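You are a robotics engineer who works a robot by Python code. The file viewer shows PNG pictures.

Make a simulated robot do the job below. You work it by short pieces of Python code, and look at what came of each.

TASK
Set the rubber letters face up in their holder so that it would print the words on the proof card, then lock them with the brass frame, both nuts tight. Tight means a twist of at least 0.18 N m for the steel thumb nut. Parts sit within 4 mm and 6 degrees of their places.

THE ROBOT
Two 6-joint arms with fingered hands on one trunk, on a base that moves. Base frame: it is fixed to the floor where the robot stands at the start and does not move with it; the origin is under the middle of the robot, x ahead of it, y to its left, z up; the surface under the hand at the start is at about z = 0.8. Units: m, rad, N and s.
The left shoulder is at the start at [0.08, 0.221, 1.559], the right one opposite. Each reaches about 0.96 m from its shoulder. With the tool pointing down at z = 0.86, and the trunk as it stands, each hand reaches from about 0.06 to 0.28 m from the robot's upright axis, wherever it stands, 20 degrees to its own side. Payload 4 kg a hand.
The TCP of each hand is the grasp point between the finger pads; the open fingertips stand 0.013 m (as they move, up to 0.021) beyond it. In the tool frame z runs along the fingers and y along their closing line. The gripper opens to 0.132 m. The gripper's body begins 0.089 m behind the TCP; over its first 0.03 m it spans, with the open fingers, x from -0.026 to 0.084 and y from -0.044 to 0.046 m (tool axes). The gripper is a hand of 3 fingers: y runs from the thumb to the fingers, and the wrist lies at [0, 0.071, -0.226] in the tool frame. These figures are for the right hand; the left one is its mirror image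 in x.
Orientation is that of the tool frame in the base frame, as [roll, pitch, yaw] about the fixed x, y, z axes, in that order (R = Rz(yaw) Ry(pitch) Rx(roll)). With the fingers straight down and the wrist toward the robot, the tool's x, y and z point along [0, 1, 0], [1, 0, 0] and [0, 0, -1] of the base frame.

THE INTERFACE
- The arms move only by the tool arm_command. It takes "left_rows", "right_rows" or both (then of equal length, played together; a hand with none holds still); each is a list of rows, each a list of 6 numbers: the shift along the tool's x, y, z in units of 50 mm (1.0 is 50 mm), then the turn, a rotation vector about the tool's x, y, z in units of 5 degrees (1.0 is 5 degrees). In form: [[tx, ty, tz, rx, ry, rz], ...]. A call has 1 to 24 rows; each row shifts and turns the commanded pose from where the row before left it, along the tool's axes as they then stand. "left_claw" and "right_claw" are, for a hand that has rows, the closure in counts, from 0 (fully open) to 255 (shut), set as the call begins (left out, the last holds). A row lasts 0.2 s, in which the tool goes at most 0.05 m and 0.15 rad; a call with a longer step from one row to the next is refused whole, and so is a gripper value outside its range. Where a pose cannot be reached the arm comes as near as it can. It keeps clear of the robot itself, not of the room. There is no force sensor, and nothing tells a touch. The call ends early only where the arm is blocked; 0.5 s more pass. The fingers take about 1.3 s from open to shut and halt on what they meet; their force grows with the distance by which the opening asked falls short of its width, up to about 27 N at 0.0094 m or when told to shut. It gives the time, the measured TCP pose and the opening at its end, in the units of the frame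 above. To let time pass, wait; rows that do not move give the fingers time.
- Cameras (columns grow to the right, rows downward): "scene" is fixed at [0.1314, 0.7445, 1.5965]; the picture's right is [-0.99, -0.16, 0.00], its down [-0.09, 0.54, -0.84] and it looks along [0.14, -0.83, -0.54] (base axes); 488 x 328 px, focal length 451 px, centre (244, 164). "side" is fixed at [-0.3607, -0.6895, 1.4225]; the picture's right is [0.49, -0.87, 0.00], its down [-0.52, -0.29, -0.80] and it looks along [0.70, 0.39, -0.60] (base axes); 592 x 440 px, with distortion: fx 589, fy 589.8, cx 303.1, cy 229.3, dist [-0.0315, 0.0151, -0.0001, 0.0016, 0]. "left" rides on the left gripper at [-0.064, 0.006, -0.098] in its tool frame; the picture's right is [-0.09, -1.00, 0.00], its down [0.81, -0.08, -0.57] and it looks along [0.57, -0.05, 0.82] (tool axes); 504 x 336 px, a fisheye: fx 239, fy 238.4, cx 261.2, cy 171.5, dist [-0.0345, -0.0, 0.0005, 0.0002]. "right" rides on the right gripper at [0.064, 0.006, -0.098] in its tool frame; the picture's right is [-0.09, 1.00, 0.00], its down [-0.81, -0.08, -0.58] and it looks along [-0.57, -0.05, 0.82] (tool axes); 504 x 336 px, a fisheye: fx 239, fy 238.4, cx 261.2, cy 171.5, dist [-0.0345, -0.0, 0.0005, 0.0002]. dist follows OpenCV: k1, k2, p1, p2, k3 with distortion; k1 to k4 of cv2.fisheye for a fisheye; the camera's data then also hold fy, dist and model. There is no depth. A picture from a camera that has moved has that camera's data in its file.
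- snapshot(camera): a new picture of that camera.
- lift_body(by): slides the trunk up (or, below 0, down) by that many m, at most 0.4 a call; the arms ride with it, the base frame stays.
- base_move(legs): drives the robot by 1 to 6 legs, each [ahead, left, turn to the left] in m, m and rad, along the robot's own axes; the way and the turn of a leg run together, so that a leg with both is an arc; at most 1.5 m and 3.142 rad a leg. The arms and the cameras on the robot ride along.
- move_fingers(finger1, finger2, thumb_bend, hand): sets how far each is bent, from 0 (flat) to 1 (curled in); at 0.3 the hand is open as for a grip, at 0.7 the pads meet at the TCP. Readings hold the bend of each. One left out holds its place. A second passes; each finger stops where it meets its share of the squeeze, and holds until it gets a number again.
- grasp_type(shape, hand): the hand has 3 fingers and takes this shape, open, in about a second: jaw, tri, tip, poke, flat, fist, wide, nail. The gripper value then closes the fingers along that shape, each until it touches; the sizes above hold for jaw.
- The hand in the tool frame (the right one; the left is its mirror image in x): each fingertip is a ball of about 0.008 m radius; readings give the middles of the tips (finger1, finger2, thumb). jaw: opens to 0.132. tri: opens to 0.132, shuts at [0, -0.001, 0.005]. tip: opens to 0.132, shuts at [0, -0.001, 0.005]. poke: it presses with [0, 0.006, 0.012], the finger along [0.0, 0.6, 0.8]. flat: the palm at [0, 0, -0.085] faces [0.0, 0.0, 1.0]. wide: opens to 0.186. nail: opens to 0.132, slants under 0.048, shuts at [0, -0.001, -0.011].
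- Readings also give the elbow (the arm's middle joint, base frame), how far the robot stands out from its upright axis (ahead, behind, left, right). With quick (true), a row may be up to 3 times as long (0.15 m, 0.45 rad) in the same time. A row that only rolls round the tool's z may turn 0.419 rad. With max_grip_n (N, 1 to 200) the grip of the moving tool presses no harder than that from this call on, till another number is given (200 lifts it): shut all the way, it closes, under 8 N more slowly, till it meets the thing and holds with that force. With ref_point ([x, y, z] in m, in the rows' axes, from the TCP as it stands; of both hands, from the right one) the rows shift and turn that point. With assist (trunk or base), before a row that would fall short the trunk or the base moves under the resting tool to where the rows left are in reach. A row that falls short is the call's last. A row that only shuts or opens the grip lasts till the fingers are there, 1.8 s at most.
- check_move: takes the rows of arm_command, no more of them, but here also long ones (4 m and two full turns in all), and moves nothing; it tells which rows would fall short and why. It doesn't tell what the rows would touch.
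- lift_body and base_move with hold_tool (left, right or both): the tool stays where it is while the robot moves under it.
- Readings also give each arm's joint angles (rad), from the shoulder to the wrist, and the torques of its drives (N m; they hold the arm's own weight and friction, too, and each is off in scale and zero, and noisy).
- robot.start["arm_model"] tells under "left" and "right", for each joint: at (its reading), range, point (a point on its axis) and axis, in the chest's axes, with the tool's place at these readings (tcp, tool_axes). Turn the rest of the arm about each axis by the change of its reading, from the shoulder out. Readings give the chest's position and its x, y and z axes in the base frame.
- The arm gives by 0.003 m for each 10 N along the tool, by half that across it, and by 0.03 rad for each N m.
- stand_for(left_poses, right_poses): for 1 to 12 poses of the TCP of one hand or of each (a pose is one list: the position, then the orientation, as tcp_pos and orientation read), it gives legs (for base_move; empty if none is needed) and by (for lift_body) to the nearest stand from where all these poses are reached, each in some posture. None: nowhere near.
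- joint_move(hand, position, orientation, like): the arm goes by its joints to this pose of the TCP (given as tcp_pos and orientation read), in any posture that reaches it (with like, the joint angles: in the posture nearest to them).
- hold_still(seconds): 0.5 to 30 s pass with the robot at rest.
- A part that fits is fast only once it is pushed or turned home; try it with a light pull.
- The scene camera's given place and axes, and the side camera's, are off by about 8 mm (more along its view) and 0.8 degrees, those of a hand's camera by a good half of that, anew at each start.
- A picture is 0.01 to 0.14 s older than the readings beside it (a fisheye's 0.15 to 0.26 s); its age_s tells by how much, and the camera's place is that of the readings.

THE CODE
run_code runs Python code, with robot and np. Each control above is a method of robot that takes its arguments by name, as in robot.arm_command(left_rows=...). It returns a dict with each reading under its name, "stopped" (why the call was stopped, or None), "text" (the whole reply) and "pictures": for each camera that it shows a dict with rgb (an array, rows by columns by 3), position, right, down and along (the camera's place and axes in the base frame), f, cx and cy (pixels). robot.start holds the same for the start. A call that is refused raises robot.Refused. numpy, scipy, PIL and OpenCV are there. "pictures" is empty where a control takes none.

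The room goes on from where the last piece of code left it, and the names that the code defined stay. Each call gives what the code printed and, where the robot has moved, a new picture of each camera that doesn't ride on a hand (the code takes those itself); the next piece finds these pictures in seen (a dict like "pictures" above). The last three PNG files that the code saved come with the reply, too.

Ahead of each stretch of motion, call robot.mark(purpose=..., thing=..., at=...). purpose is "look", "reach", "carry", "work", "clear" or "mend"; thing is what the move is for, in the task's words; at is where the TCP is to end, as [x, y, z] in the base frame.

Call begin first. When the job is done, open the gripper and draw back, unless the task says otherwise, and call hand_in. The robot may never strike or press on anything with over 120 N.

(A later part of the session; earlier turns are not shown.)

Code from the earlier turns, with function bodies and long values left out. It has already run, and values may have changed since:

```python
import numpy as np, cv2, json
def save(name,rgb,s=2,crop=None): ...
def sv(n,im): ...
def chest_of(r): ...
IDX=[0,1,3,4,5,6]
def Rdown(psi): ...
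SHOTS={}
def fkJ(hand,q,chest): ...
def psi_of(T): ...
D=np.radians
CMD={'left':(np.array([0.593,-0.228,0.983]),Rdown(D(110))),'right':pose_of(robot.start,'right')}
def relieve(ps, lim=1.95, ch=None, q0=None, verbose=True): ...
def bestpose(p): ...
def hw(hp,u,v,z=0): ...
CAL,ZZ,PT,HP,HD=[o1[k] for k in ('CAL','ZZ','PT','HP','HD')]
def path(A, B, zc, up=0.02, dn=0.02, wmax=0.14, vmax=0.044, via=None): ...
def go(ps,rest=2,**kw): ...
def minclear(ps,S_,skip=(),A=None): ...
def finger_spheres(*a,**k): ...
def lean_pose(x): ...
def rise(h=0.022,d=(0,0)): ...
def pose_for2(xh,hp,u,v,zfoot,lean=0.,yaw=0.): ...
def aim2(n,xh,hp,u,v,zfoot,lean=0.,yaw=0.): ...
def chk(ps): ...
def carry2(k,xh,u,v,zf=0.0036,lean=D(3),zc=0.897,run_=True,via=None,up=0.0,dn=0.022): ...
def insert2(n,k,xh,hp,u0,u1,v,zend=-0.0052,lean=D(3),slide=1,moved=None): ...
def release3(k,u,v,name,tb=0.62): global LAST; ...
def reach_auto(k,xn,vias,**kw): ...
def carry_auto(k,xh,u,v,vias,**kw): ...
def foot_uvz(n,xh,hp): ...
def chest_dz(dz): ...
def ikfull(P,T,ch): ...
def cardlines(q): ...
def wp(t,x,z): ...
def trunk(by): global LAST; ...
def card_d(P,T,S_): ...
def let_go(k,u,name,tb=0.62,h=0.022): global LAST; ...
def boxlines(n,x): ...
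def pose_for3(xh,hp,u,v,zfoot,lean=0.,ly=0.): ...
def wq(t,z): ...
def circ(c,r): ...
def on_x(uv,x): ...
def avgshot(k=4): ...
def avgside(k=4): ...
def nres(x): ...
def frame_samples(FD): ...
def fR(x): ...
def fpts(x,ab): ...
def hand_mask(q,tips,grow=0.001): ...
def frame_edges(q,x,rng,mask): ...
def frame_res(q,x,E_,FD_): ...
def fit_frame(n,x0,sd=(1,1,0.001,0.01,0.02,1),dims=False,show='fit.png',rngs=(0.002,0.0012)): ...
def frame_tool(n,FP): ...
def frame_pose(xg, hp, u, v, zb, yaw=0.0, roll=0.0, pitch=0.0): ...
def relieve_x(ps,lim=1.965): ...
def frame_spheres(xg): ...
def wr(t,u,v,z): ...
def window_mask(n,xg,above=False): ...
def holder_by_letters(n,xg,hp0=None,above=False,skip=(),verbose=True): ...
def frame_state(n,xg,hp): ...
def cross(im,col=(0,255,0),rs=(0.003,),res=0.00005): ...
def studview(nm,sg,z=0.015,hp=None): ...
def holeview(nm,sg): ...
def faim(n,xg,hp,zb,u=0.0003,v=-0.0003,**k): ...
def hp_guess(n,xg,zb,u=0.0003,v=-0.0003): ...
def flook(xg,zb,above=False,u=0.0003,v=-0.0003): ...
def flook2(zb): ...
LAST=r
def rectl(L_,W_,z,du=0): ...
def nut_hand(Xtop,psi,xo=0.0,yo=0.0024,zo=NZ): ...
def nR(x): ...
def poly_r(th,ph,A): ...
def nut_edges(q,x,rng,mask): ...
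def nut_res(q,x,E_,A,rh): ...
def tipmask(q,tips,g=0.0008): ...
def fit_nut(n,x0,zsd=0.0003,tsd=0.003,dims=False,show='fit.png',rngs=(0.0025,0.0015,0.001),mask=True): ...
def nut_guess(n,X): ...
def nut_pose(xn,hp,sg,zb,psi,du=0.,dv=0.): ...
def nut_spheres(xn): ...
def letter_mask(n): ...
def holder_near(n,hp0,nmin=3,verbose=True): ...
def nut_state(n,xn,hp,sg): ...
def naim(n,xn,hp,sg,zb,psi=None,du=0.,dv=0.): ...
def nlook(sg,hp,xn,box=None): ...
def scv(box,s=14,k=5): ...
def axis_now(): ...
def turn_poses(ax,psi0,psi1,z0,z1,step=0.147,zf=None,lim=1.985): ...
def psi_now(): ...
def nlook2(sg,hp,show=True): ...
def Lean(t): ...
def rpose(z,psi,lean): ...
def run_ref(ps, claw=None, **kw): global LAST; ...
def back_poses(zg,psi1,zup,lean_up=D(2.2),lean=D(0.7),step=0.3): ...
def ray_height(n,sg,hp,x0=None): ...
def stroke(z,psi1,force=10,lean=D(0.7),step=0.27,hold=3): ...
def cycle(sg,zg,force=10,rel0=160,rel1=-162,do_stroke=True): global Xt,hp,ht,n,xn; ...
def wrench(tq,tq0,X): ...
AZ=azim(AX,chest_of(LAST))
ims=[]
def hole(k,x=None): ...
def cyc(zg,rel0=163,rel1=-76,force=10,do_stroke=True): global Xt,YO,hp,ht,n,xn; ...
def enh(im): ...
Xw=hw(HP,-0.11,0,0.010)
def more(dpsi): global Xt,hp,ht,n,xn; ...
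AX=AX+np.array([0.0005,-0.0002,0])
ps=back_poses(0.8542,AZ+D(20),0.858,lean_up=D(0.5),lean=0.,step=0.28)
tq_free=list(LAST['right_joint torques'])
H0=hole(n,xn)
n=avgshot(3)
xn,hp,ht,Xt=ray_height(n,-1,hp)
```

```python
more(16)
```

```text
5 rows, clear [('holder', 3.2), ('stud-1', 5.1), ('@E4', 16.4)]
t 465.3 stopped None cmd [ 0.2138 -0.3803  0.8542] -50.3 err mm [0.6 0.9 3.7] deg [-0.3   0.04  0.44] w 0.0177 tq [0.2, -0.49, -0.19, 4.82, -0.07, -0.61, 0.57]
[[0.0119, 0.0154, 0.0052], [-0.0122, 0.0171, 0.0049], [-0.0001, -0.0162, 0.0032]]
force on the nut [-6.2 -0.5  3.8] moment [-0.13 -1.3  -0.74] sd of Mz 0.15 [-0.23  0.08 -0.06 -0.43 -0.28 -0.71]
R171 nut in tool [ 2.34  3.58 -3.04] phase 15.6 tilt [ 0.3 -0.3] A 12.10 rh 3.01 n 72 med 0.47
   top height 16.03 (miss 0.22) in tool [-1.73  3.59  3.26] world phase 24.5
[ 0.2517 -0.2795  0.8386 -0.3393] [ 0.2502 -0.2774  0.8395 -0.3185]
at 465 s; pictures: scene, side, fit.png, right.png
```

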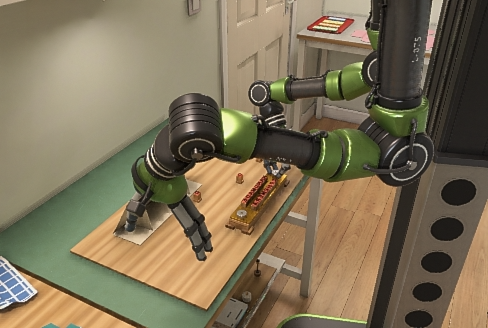

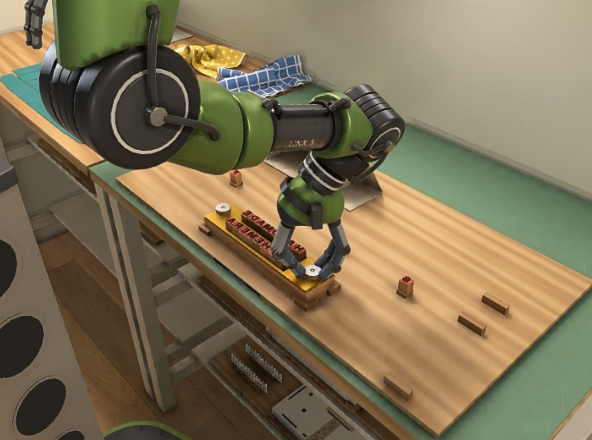

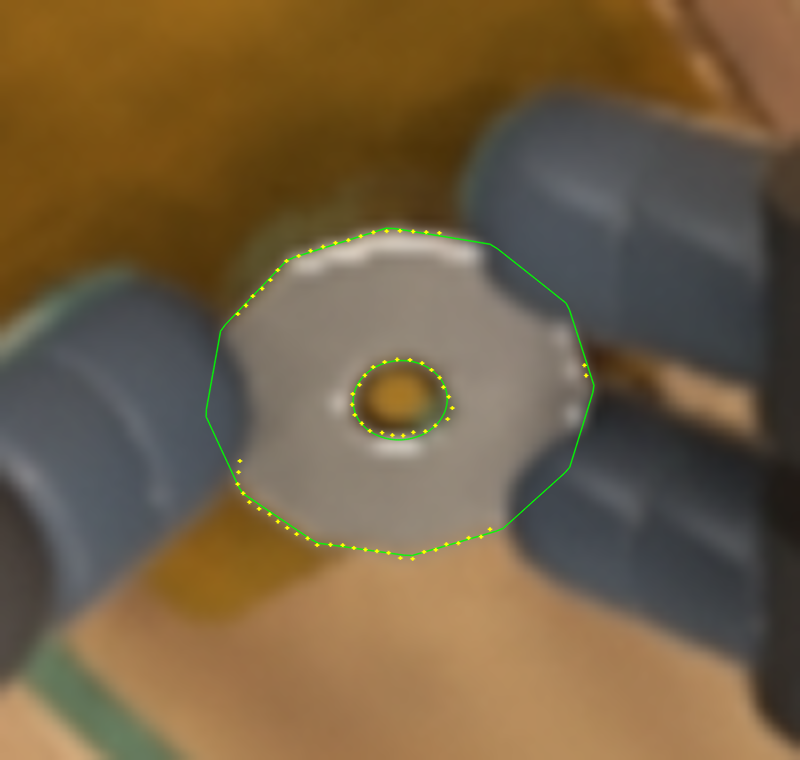

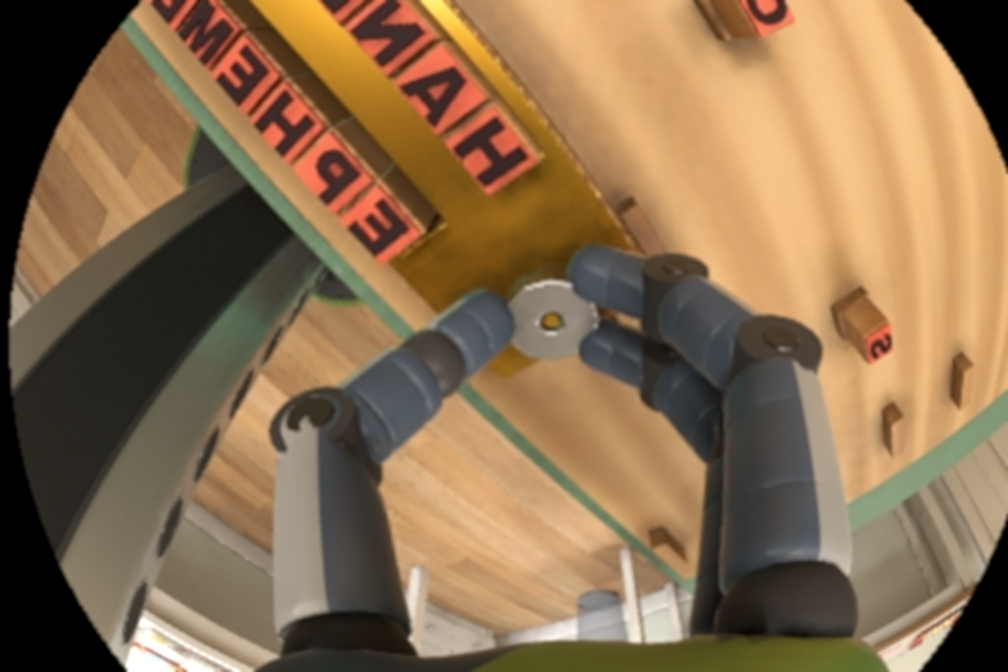

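```python
more(8)
```

```text
3 rows, clear [('holder', 3.2), ('stud-1', 6.0), ('@E4', 12.1)]
t 466.3 stopped None cmd [ 0.2141 -0.3801  0.8542] -58.3 err mm [3.5 1.6 3.2] deg [0.03 0.02 0.19] w 0.0172 tq [0.39, -2.66, 0.47, 4.15, -0.18, -1.18, 0.67]
[[0.0127, 0.0138, 0.0041], [-0.0122, 0.0171, 0.0049], [-0.0002, -0.0148, 0.0031]]
force on the nut [-10.4  -0.7   5.1] moment [-0.02 -1.73 -0.79] sd of Mz 0.15 [-0.22  0.1  -0.07 -0.4  -0.33 -0.69]
R172 nut in tool [ 0.84  2.74 -3.05] phase 6.0 tilt [ 0.3 -0.1] A 12.11 rh 2.94 n 69 med 0.49
   top height 15.55 (miss 0.10) in tool [-3.56  2.69  3.61] world phase 25.9
[ 0.2508 -0.2786  0.8381 -0.3256] [ 0.2502 -0.2774  0.8395 -0.3185]
at 466 s; pictures: scene, side, fit.png, right.png
```

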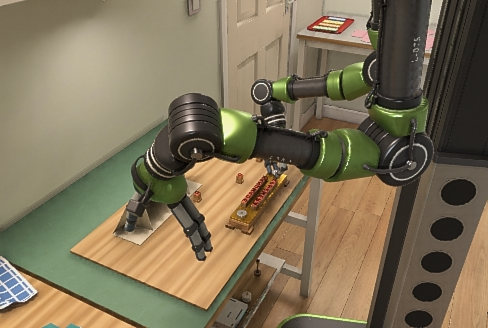

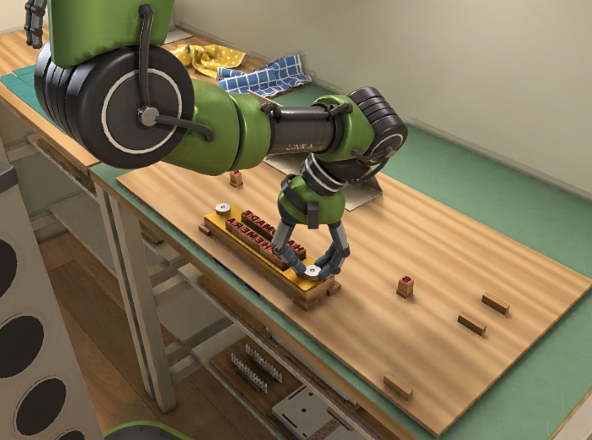

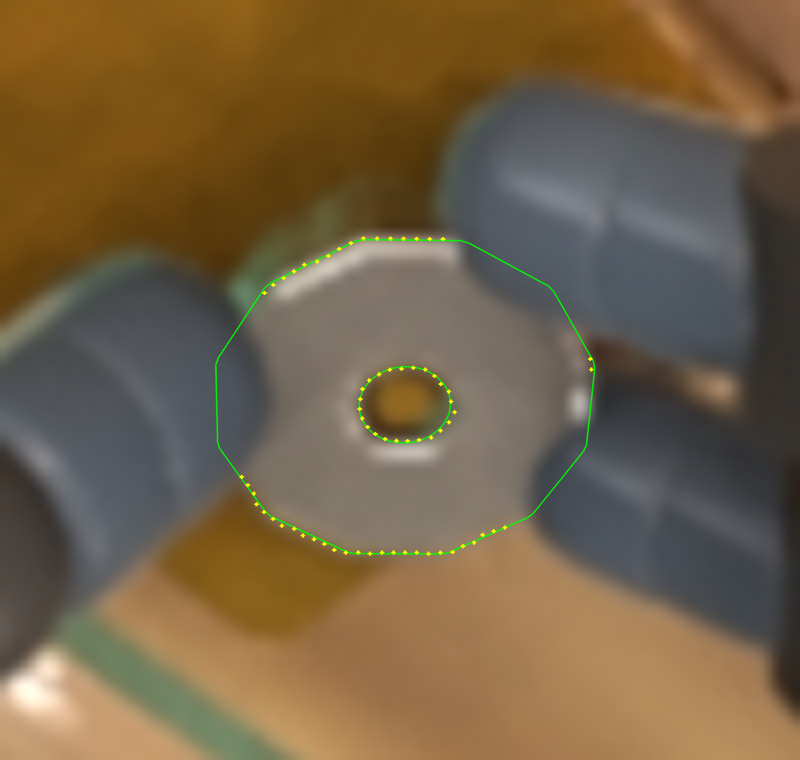

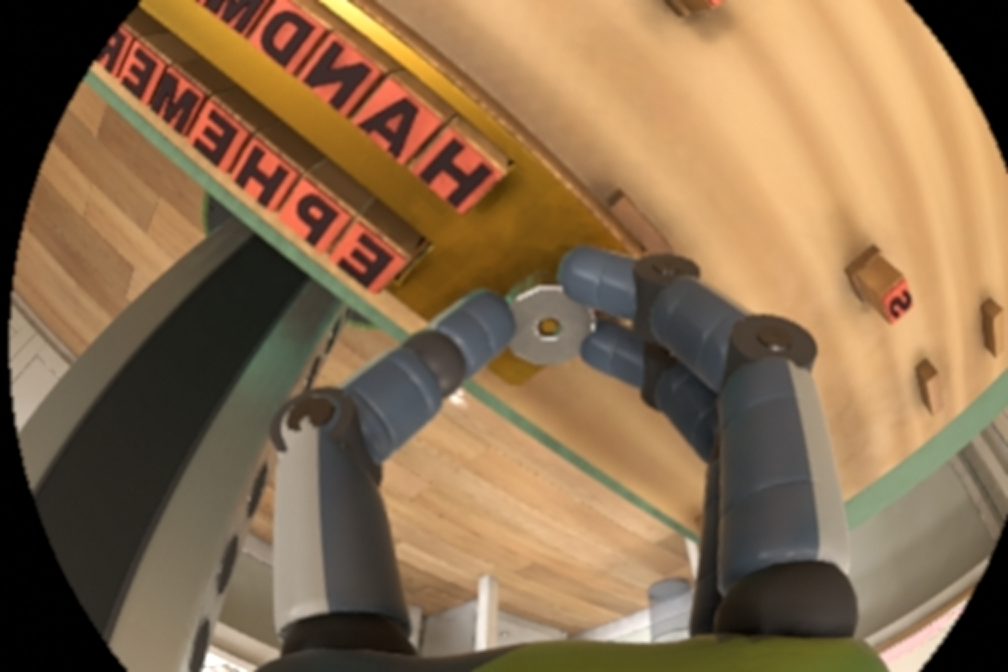

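```python
tq_loadR=list(LAST['right_joint torques']); qR=np.array(LAST['right_joint angles'])
robot.mark(purpose='clear',thing='steel thumb nut',at=np.round(CMD['right'][0]+[0,0,0.003],4).tolist())
run_ref([CMD['right']]*2,claw=190); print(LAST['right_fingertips'])
tq_relR=list(LAST['right_joint torques'])
n=avgshot(3); xn,hp,ht,Xt=ray_height(n,-1,hp); print(np.round(hp,4),np.round(HP,4))
def twist(q_,d,label):
    p,t,J=fkJ('right',np.array(q_,float),chest_of(LAST)); X=p+t@np.array([0,0.003,0.006]); Jx=J.copy(); Jx[:3]=J[:3]+np.cross(J[3:].T,X-p).T
    Jt=np.r_[t.T@Jx[:3],t.T@Jx[3:]].T; sd=np.array([0.4,0.6,0.5,0.17,0.17,0.07]); pr=np.array([20,20,20,0.1,0.1,5.])
    A_=np.r_[Jt/sd[:,None],np.diag(1/pr)]; w=np.linalg.lstsq(A_,np.r_[np.array(d)[IDX]/sd,np.zeros(6)],rcond=None)[0]; C=np.linalg.inv(A_.T@A_)
    print(label,'F tool',np.round(w[:3],1),'Mz %.2f +- %.2f'%(w[5],np.sqrt(C[5,5])),'j7 row',np.round(Jt[5],3))
twist(qR,np.array(tq_loadR)-tq_relR,'right, release')
fr=np.array([-0.2,0.3,0.3,5.4,0.28,-0.62,0.30])
twist(qR,np.array(tq_loadR)-fr,'right vs free run')
twist(qR,np.array([0.2,-0.49,-0.19,4.82,-0.07,-0.61,0.57])-fr,'right at -50 vs free run')
qL,_=ikfull(np.array([0.2822,-0.1718,0.8542]),Rdown(D(-27)),chest_of(LAST))
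twist(qL,np.array([-0.15,5.04,-0.14,5.21,0.39,-0.37,0.56])-[-0.01,6.88,0.48,4.84,0.58,-0.37,0.16],'left, release')
save('right.png',SHOTS[n]['rgb'],2)
```

```text
t 468.2 stopped None cmd [ 0.2141 -0.3801  0.8542] -58.3 err mm [-0.4 -0.7  4. ] deg [ 0.02  0.15 -0.15] w 0.0332 tq [-1.43, 1.55, 0.31, 4.9, 0.51, -0.34, 0.15]
[[0.0117, 0.0251, 0.005], [-0.0119, 0.0251, 0.0051], [0.0001, -0.026, 0.0039]]
R173 nut in tool [ 2.95  3.46 -2.63] phase 5.0 tilt [0.1 0. ] A 12.10 rh 2.89 n 120 med 0.49
   top height 15.77 (miss 0.29) in tool [-1.23  3.46  3.93] world phase 26.5
[ 0.249  -0.2796  0.8384 -0.3205] [ 0.2502 -0.2774  0.8395 -0.3185]
right, release F tool [-5.5 -1.2 -0.7] Mz 0.14 +- 0.11 j7 row [-0.097 -0.    -0.     0.    -0.643  0.766]
right vs free run F tool [-3.4 -1.3  1.3] Mz 0.10 +- 0.11 j7 row [-0.097 -0.    -0.     0.    -0.643  0.766]
right at -50 vs free run F tool [-1.5  0.4  1.4] Mz 0.16 +- 0.11 j7 row [-0.097 -0.    -0.     0.    -0.643  0.766]
left, release F tool [-1.4 -0.5  0.2] Mz 0.32 +- 0.10 j7 row [-0.097 -0.    -0.     0.    -0.643  0.766]
at 468 s; pictures: scene, side, fit.png, right.png
```

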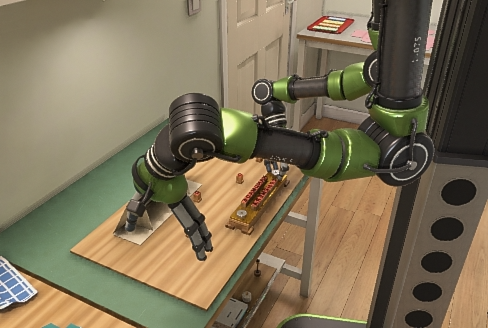

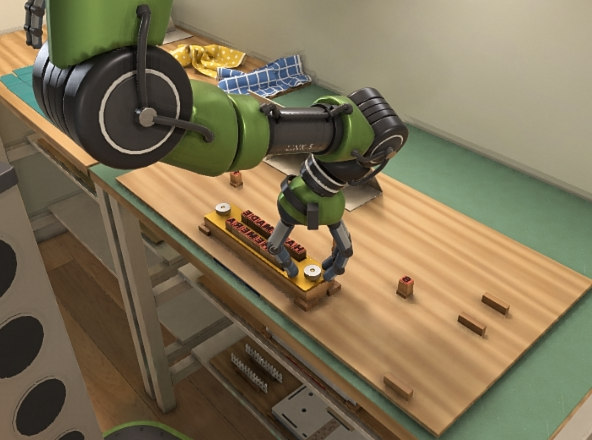

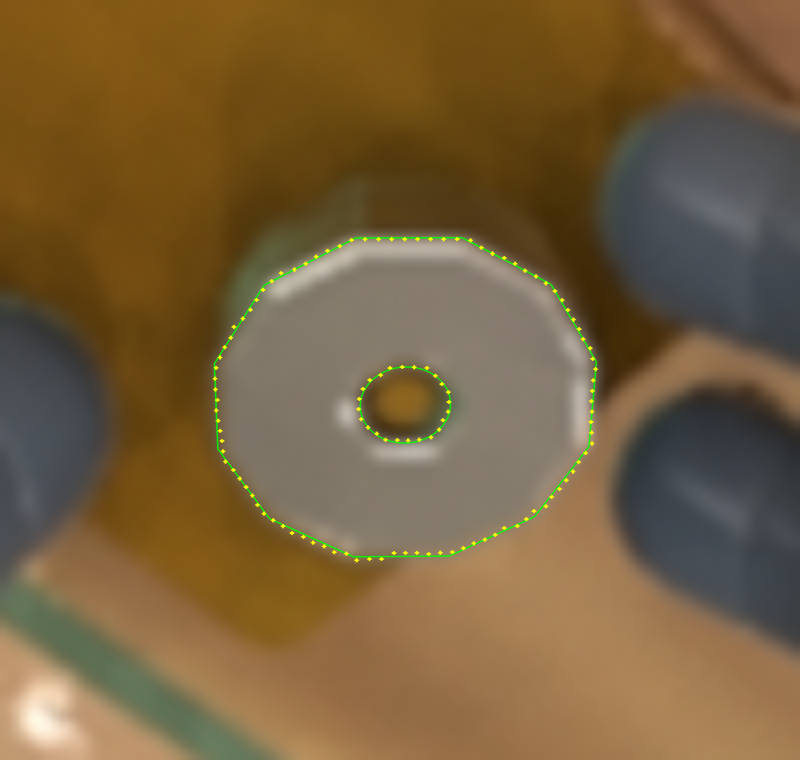

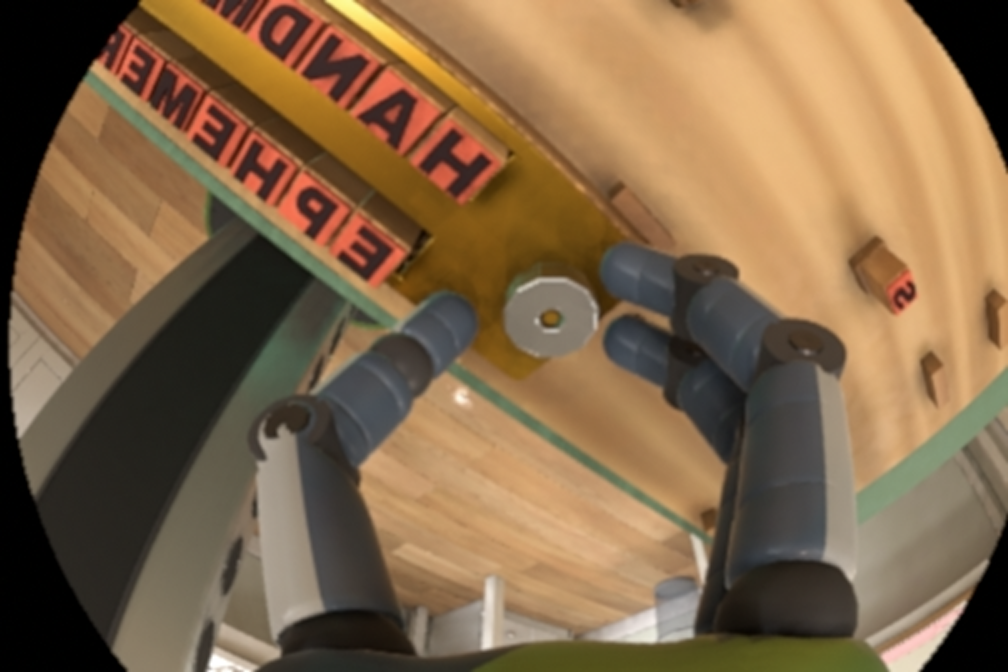

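```python
robot.mark(purpose='work',thing='steel thumb nut',at=np.round(hw(HP,-0.11,0,0.018),4).tolist())
YO=np.array([-0.0002,0.0027,0])
psi0=psi_now(); psi1=D(-1.5); ps=[rpose(0.857,psi0+(psi1-psi0)*(i+1)/4,0.) for i in range(4)]+[rpose(0.8540,psi1,0.)]*3
print(minclear(ps,finger_spheres(0.0251,0.026))[:3]); run_ref(ps)
tq_free=list(LAST['right_joint torques'])
n=avgshot(3); xn,hp,ht,Xt=ray_height(n,-1,hp)
assert abs(xn[1]-0.003)<0.002
def more2(dpsi,sg,hold=0,z=0.8540,fr=None):
    global n,xn,hp,ht,Xt
    stroke(z,psi_now()-D(dpsi),force=200,lean=0.,step=0.06,hold=hold)
    print(LAST['right_fingertips'])
    twist(LAST['right_joint angles'],np.array(LAST['right_joint torques'])-fr,'vs free run')
    n=avgshot(3); xn,hp,ht,Xt=ray_height(n,sg,hp); print(np.round(hp,4),np.round(HP,4))
    save('right.png',SHOTS[n]['rgb'],2)
frR=np.array([-0.15,1.0,0.25,5.3,0.1,-0.62,0.30])
more2(12,-1,hold=4,fr=frR)
```

```text
[('holder', 3.0), ('@H1', 11.5), ('stud-1', 12.9)]
Traceback (most recent call last):
  File "code204", line 4, in <module>
    print(minclear(ps,finger_spheres(0.0251,0.026))[:3]); run_ref(ps)
                                                          ~~~~~~~^^^^
  File "code164", line 10, in run_ref
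    r=robot.arm_command(right_rows=rows,ref_point=YO.tolist(),**kw); LAST=r; CMD['right']=ps[-1]; P,T=pose_of(r,'right')
Refused: row 1 steps farther than a row can; nothing moved
at 468 s; pictures: scene, side
```

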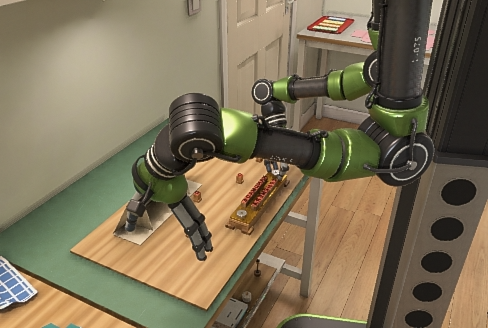

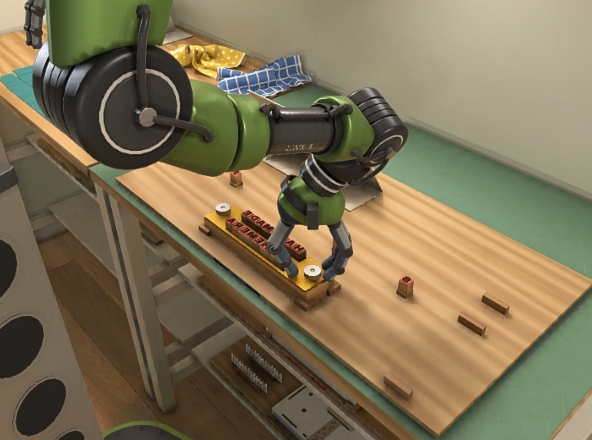

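```python
ps=[rpose(z_,psi0+(psi1-psi0)*(i+1)/7,0.) for i,z_ in enumerate([0.856,0.857,0.857,0.857,0.857,0.856,0.8545])]+[rpose(0.8540,psi1,0.)]*3
run_ref(ps)
tq_free=list(LAST['right_joint torques'])
n=avgshot(3); xn,hp,ht,Xt=ray_height(n,-1,hp)
assert abs(xn[1]-0.003)<0.002
def more2(dpsi,sg,hold=0,z=0.8540,fr=None):
    global n,xn,hp,ht,Xt
    stroke(z,psi_now()-D(dpsi),force=200,lean=0.,step=0.06,hold=hold)
    print(LAST['right_fingertips'])
    twist(LAST['right_joint angles'],np.array(LAST['right_joint torques'])-fr,'vs free run')
    n=avgshot(3); xn,hp,ht,Xt=ray_height(n,sg,hp); print(np.round(hp,4),np.round(HP,4))
    save('right.png',SHOTS[n]['rgb'],2)
frR=np.array([-0.15,1.0,0.25,5.3,0.1,-0.62,0.30])
more2(12,-1,hold=4,fr=frR)
```

```text
t 470.3 stopped None cmd [ 0.2128 -0.3824  0.854 ] -1.5 err mm [ 1.5 -0.6  3.2] deg [ 0.17 -0.04  0.14] w 0.0331 tq [-0.92, 1.83, 0.11, 4.1, 0.01, -0.39, 0.15]
R174 nut in tool [0.45 2.22 1.71] phase 2.3 tilt [ 2.6 -1.9] A 12.10 rh 3.26 n 120 med 0.57
   top height 15.99 (miss 1.06) in tool [-0.39  2.21  3.02] world phase 26.3
   9 rows, clear [('holder', 3.0), ('stud-1', 4.6), ('@H1', 13.4)]
t 472.5 stopped None cmd [ 0.2129 -0.3818  0.854 ] -13.5 err mm [0.8 0.6 2. ] deg [-0.14 -0.35  0.39] w 0.0202 tq [-0.02, -1.8, 0.27, 4.21, 0.14, -1.19, 0.24]
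[[0.0125, 0.013, 0.0041], [-0.0117, 0.0158, 0.0055], [0.001, -0.0183, 0.0017]]
vs free run F tool [-0.1 -3.   1.1] Mz -0.06 +- 0.11 j7 row [-0.097 -0.    -0.     0.    -0.643  0.766]
R175 nut in tool [-0.25  0.81  0.73] phase 20.6 tilt [ 0.1 -2.3] A 12.10 rh 3.32 n 75 med 0.55
   top height 15.40 (miss 0.10) in tool [-1.17  0.78  2.16] world phase 26.2
[ 0.2495 -0.278   0.8384 -0.3254] [ 0.2502 -0.2774  0.8395 -0.3185]
at 472 s; pictures: scene, side, fit.png, right.png
```

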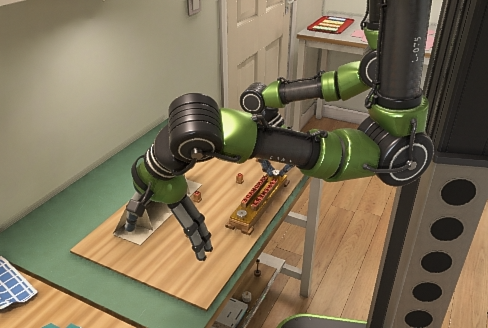

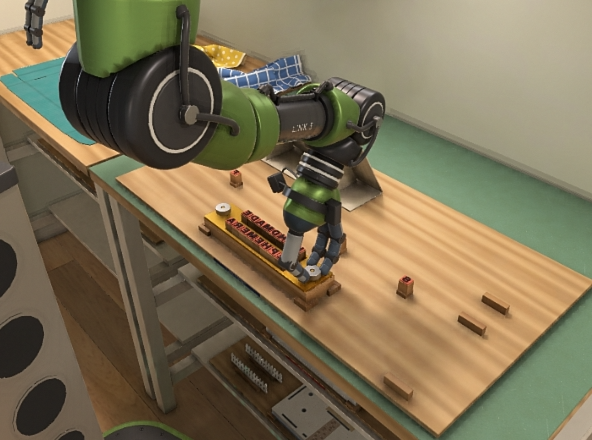

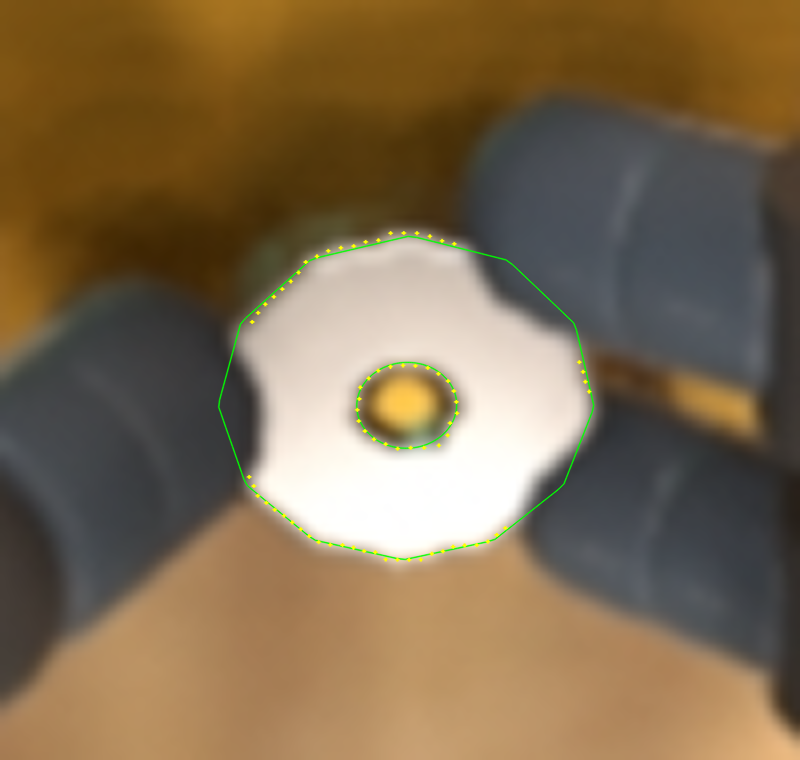

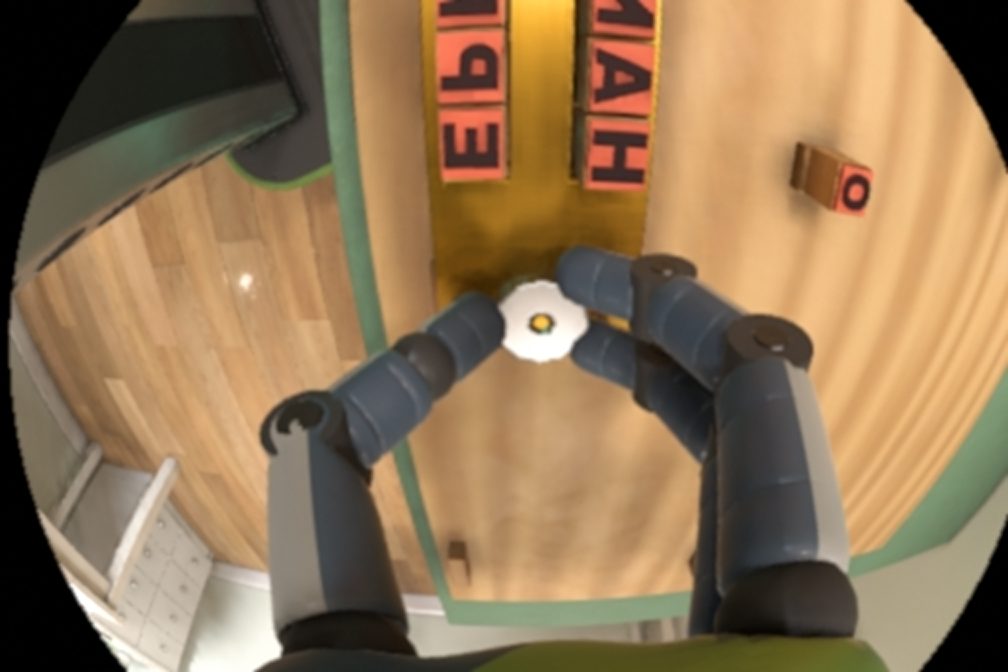

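```python
more2(7,-1,hold=0,fr=frR)
```

```text
4 rows, clear [('holder', 3.0), ('stud-1', 4.7), ('@H1', 17.9)]
t 473.5 stopped None cmd [ 0.213  -0.3815  0.854 ] -20.5 err mm [0.9 0.5 2. ] deg [-0.15 -0.41  0.46] w 0.0201 tq [-0.46, -1.14, -0.1, 3.93, 0.0, -1.05, 0.39]
[[0.0121, 0.0114, 0.0039], [-0.0117, 0.0158, 0.0055], [0.0001, -0.0168, 0.0018]]
vs free run F tool [-0.6 -2.4  1.9] Mz 0.01 +- 0.11 j7 row [-0.097 -0.    -0.     0.    -0.643  0.766]
R176 nut in tool [-0.15  0.81  0.29] phase 16.7 tilt [-0.  -1.9] A 12.11 rh 3.28 n 71 med 0.41
   top height 15.51 (miss 0.21) in tool [-1.52  0.76  2.39] world phase 23.2
[ 0.2492 -0.2787  0.8384 -0.3255] [ 0.2502 -0.2774  0.8395 -0.3185]
at 474 s; pictures: scene, side, fit.png, right.png
```

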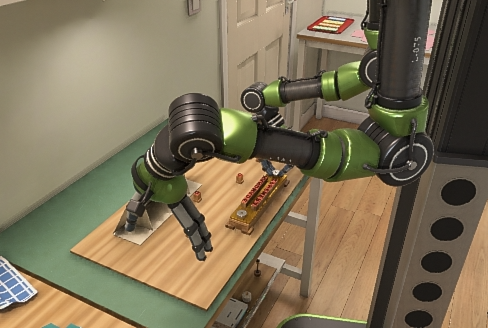

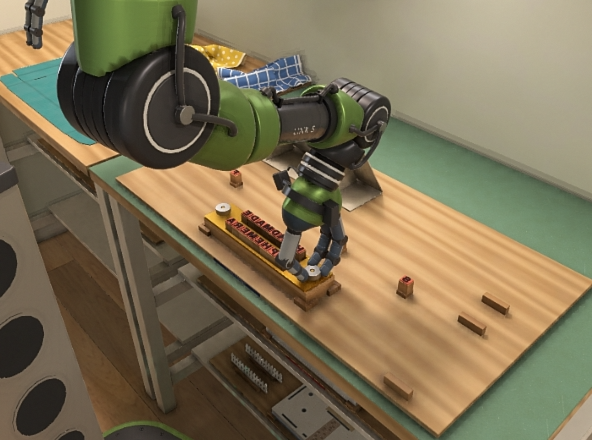

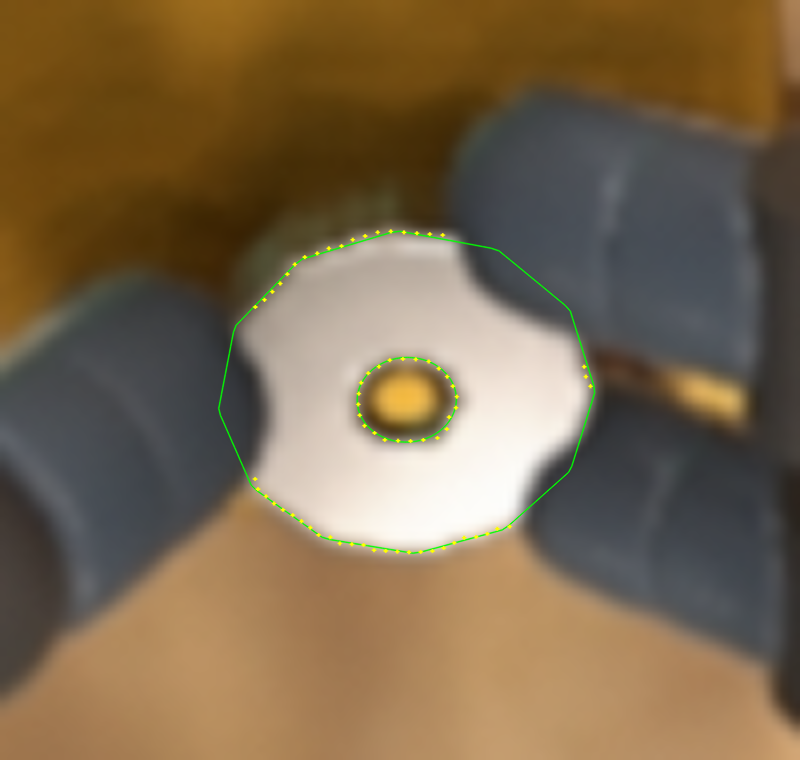

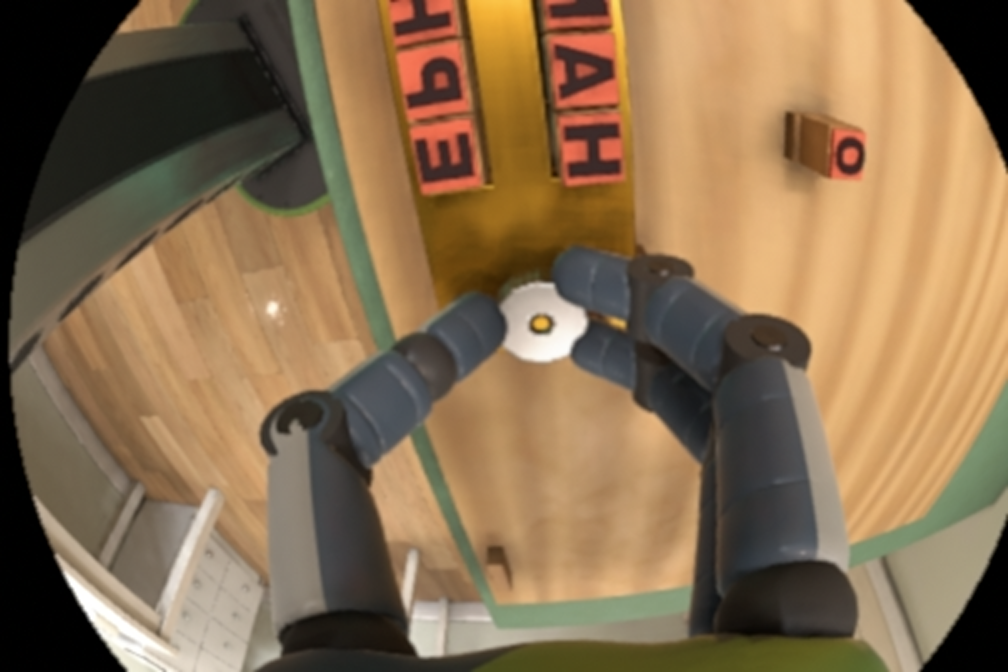

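```python
def more3(dpsi,sg,hold=0,z=0.8540,fr=None,step=0.29):
    global n,xn,hp,ht,Xt
    stroke(z,psi_now()-D(dpsi),force=200,lean=0.,step=step,hold=hold)
    print(LAST['right_fingertips'])
    twist(LAST['right_joint angles'],np.array(LAST['right_joint torques'])-fr,'vs free run')
    n=avgshot(3); xn,hp,ht,Xt=ray_height(n,sg,hp); print(np.round(hp,4),np.round(HP,4))
    save('right.png',SHOTS[n]['rgb'],2)
more3(16,-1,fr=frR)
```

```text
2 rows, clear [('holder', 3.0), ('stud-1', 4.9), ('@H1', 21.3)]
t 474.5 stopped None cmd [ 0.2134 -0.3809  0.854 ] -36.5 err mm [ 1.9 -0.9  2.8] deg [-0.05 -0.36  0.47] w 0.0199 tq [0.02, -1.71, 0.01, 3.08, 0.2, -1.31, 0.5]
[[0.012, 0.0117, 0.004], [-0.0117, 0.0158, 0.0055], [0.0001, -0.0168, 0.0018]]
vs free run F tool [-0.9 -3.5  2.4] Mz 0.16 +- 0.11 j7 row [-0.097 -0.    -0.     0.    -0.643  0.766]
R177 nut in tool [ 0.76  1.48 -1.94] phase 1.8 tilt [-0.1 -0.1] A 12.10 rh 3.15 n 70 med 0.67
   top height 15.43 (miss 0.23) in tool [-2.44  1.39  2.94] world phase 22.2
[ 0.2497 -0.2797  0.8383 -0.322 ] [ 0.2502 -0.2774  0.8395 -0.3185]
at 475 s; pictures: scene, side, fit.png, right.png
```

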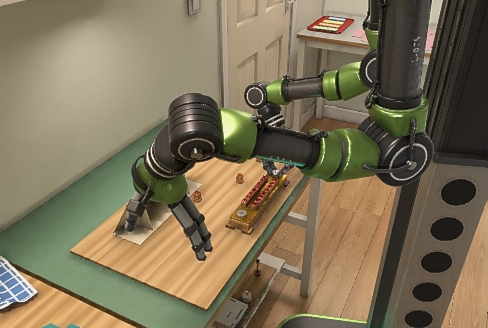

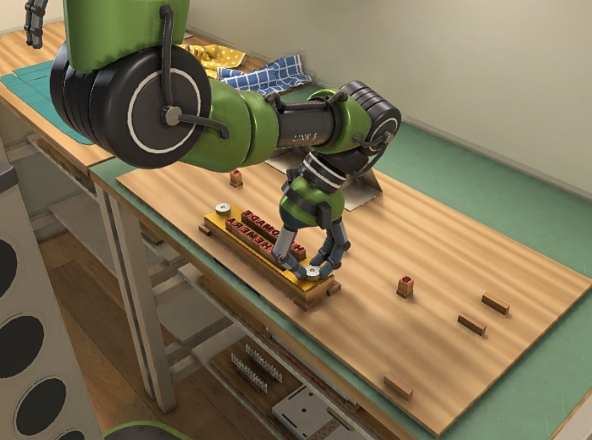

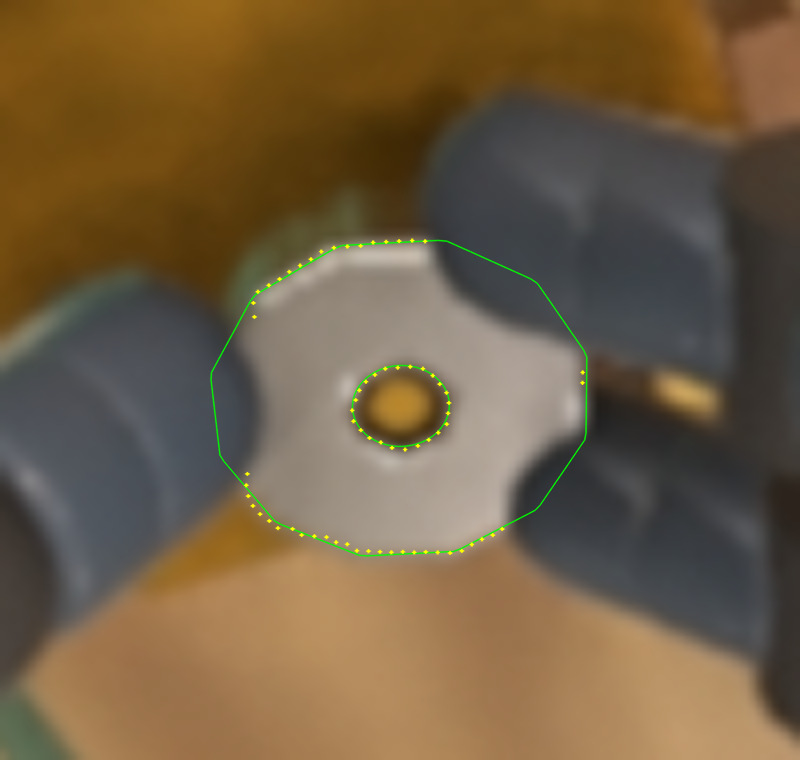

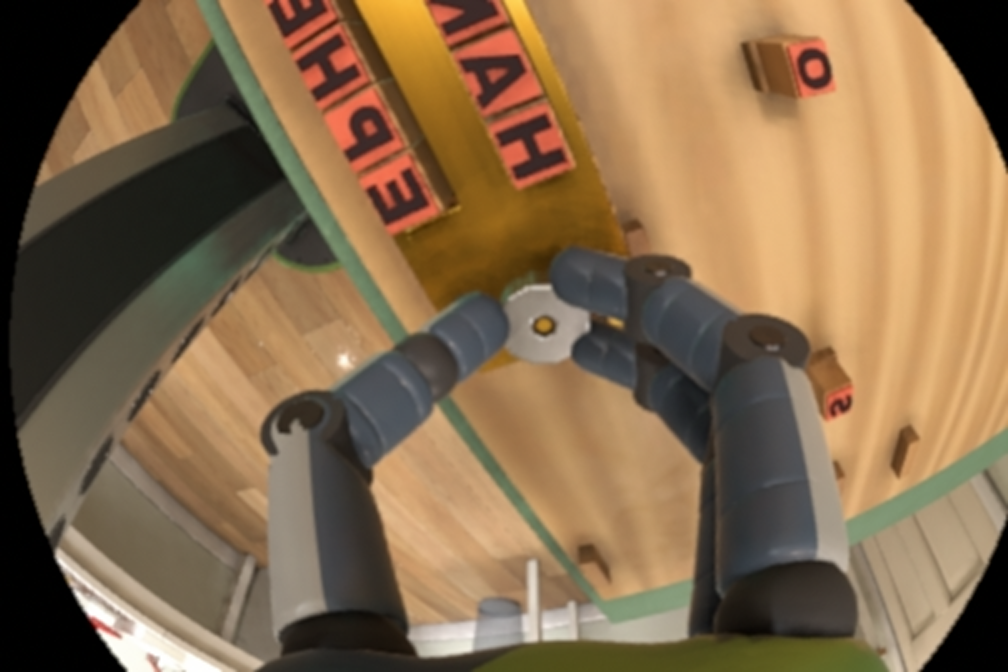

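```python
tq_loadR=list(LAST['right_joint torques']); qR=np.array(LAST['right_joint angles']); AXR=AX.copy()
robot.mark(purpose='clear',thing='steel thumb nut',at=np.round(CMD['right'][0]+[0,0,0.003],4).tolist())
run_ref([CMD['right']]*2,claw=193); print(LAST['right_fingertips'])
twist(qR,np.array(tq_loadR)-LAST['right_joint torques'],'right, release')
n=avgshot(3); xn,hp,ht,Xt=ray_height(n,-1,hp)
AXL=np.array([0.28331055+0.001,-0.17243855,0.8589]); YO=np.array([0,0.0022,0])
T=Rdown(D(-1)); B=(np.r_[AXL[:2],0.872]-T@YO,T)
ps=relieve(path(CMD['right'],B,0.886,up=0.03,dn=0.008))
print(len(ps),minclear(ps[2:],finger_spheres(0.024,0.025),A=ps[1]),minclear(ps[:2],finger_spheres(0.024,0.025)),chk(ps))
for p in ps: print(np.round(p[0],3),round(np.degrees(psi_of(p[1]))))
```

```text
t 476.2 stopped None cmd [ 0.2134 -0.3809  0.854 ] -36.5 err mm [0.5 0.6 2.9] deg [ 0.12 -0.13  0.01] w 0.0304 tq [-0.77, 1.62, 0.3, 4.9, 0.39, -0.47, 0.08]
[[0.0117, 0.021, 0.0042], [-0.0121, 0.0216, 0.0039], [-0.0009, -0.0197, 0.0024]]
right, release F tool [-2.6 -3.5  1.1] Mz 0.27 +- 0.11 j7 row [-0.097 -0.    -0.     0.    -0.643  0.766]
R178 nut in tool [ 2.11  2.28 -1.96] phase 3.0 tilt [-0.  -0.1] A 12.10 rh 3.13 n 107 med 0.61
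   top height 15.46 (miss 0.35) in tool [-1.25  2.22  3.28] world phase 20.5
9 rows; lean max 3.3 end 0.0 elbow min 1.31 j6 -1.95..-1.92 |j7| 0.59 err 0.0000
9 [('@A2', 14.2), ('@E4', 14.4), ('@H2', 14.5), ('@P', 14.6)] [('holder', 6.3), ('stud-1', 12.9), ('@E4', 23.4), ('@H1', 26.8)] every row is in reach
[ 0.213 -0.381  0.864] -37
[ 0.213 -0.381  0.884] -37
[ 0.225 -0.346  0.888] -31
[ 0.236 -0.311  0.888] -25
[ 0.248 -0.276  0.888] -19
[ 0.259 -0.241  0.888] -13
[ 0.271 -0.206  0.888] -7
[ 0.282 -0.172  0.88 ] -1
[ 0.282 -0.172  0.872] -1
at 476 s; pictures: scene, side, fit.png
```

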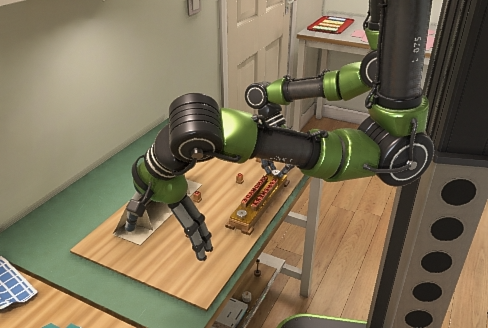

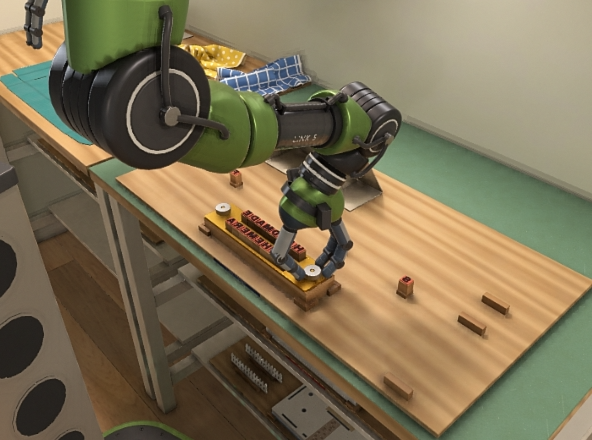

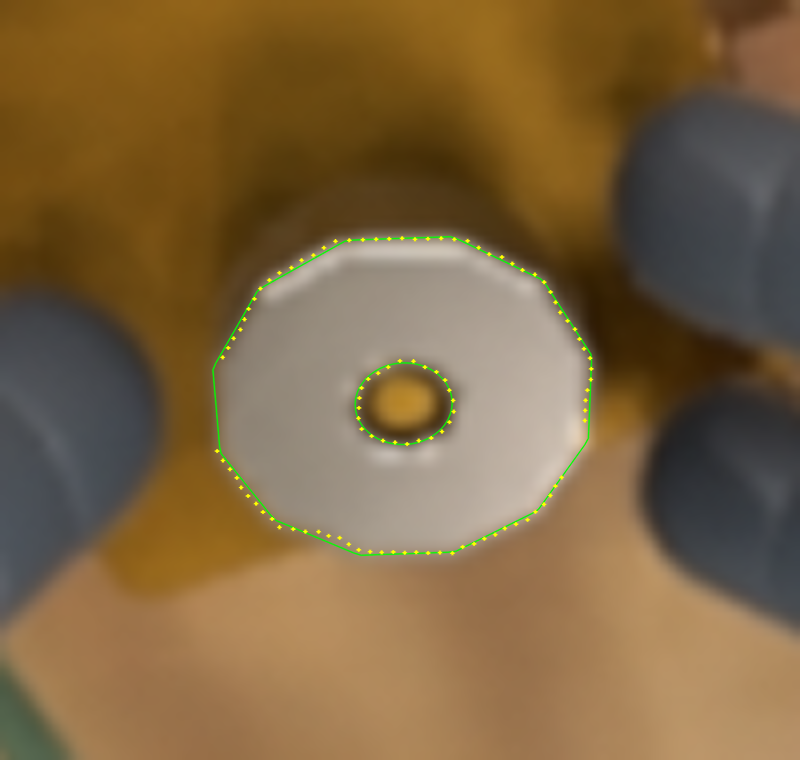

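```python
robot.mark(purpose='reach',thing='steel thumb nut',at=np.round(hw(HP,0.11,0,0.018),4).tolist())
go(ps)
n=avgshot(3); Xl=hw(HP,0.11,0,0.0155); xn=fit_nut(n,nut_guess(n,Xl),zsd=0.00003,tsd=0.0005)
P,T=bestpose(SHOTS[n]); Xn=P+T@xn[:3]; print(np.round(Xn,4),np.round(Xl,4),'world phase',(np.degrees(psi_of(T)-xn[3]))%30, np.round(P-CMD['right'][0],4))
hp=holder_near(n,HP.copy()); print(np.round(hw(hp,0.11,0,0.0155),4))
save('right.png',SHOTS[n]['rgb'],2)
```

```text
t 478.8 stopped None cmd [ 0.2821 -0.1724  0.872 ] -1.0 err mm [0.8 0.  3.3] deg [-0.17  0.09 -0.08] w 0.0329 q [-0.534, 0.019, 0.0, 1.332, 0.368, -1.95, 0.585] trunk 0.001
R179 nut in tool [-0.9   1.81 20.19] phase 2.0 tilt [-0.1  0.2] A 12.45 rh 3.26 n 118 med 0.75
[ 0.2849 -0.1735  0.855 ] [ 0.2847 -0.1729  0.855 ] world phase 26.961736452767703 [ 0.001  -0.0001  0.0032]
{'A2': ([-0.1, 0.1], 8), 'E1': ([0.1, 0.2], 8), 'R': ([0.0, 0.1], 11), 'D1': ([0.1, -0.1], 7), 'E3': ([0.0, 0.1], 10), 'A1': ([0.4, 0.1], 8), 'M2': ([-0.5, -0.4], 9), 'M1': ([-0.1, -0.1], 10)} holder d [ 1.26 -0.77  0.66] -0.24
[ 0.2848 -0.1716  0.8556]
at 479 s; pictures: scene, side, fit.png, right.png
```

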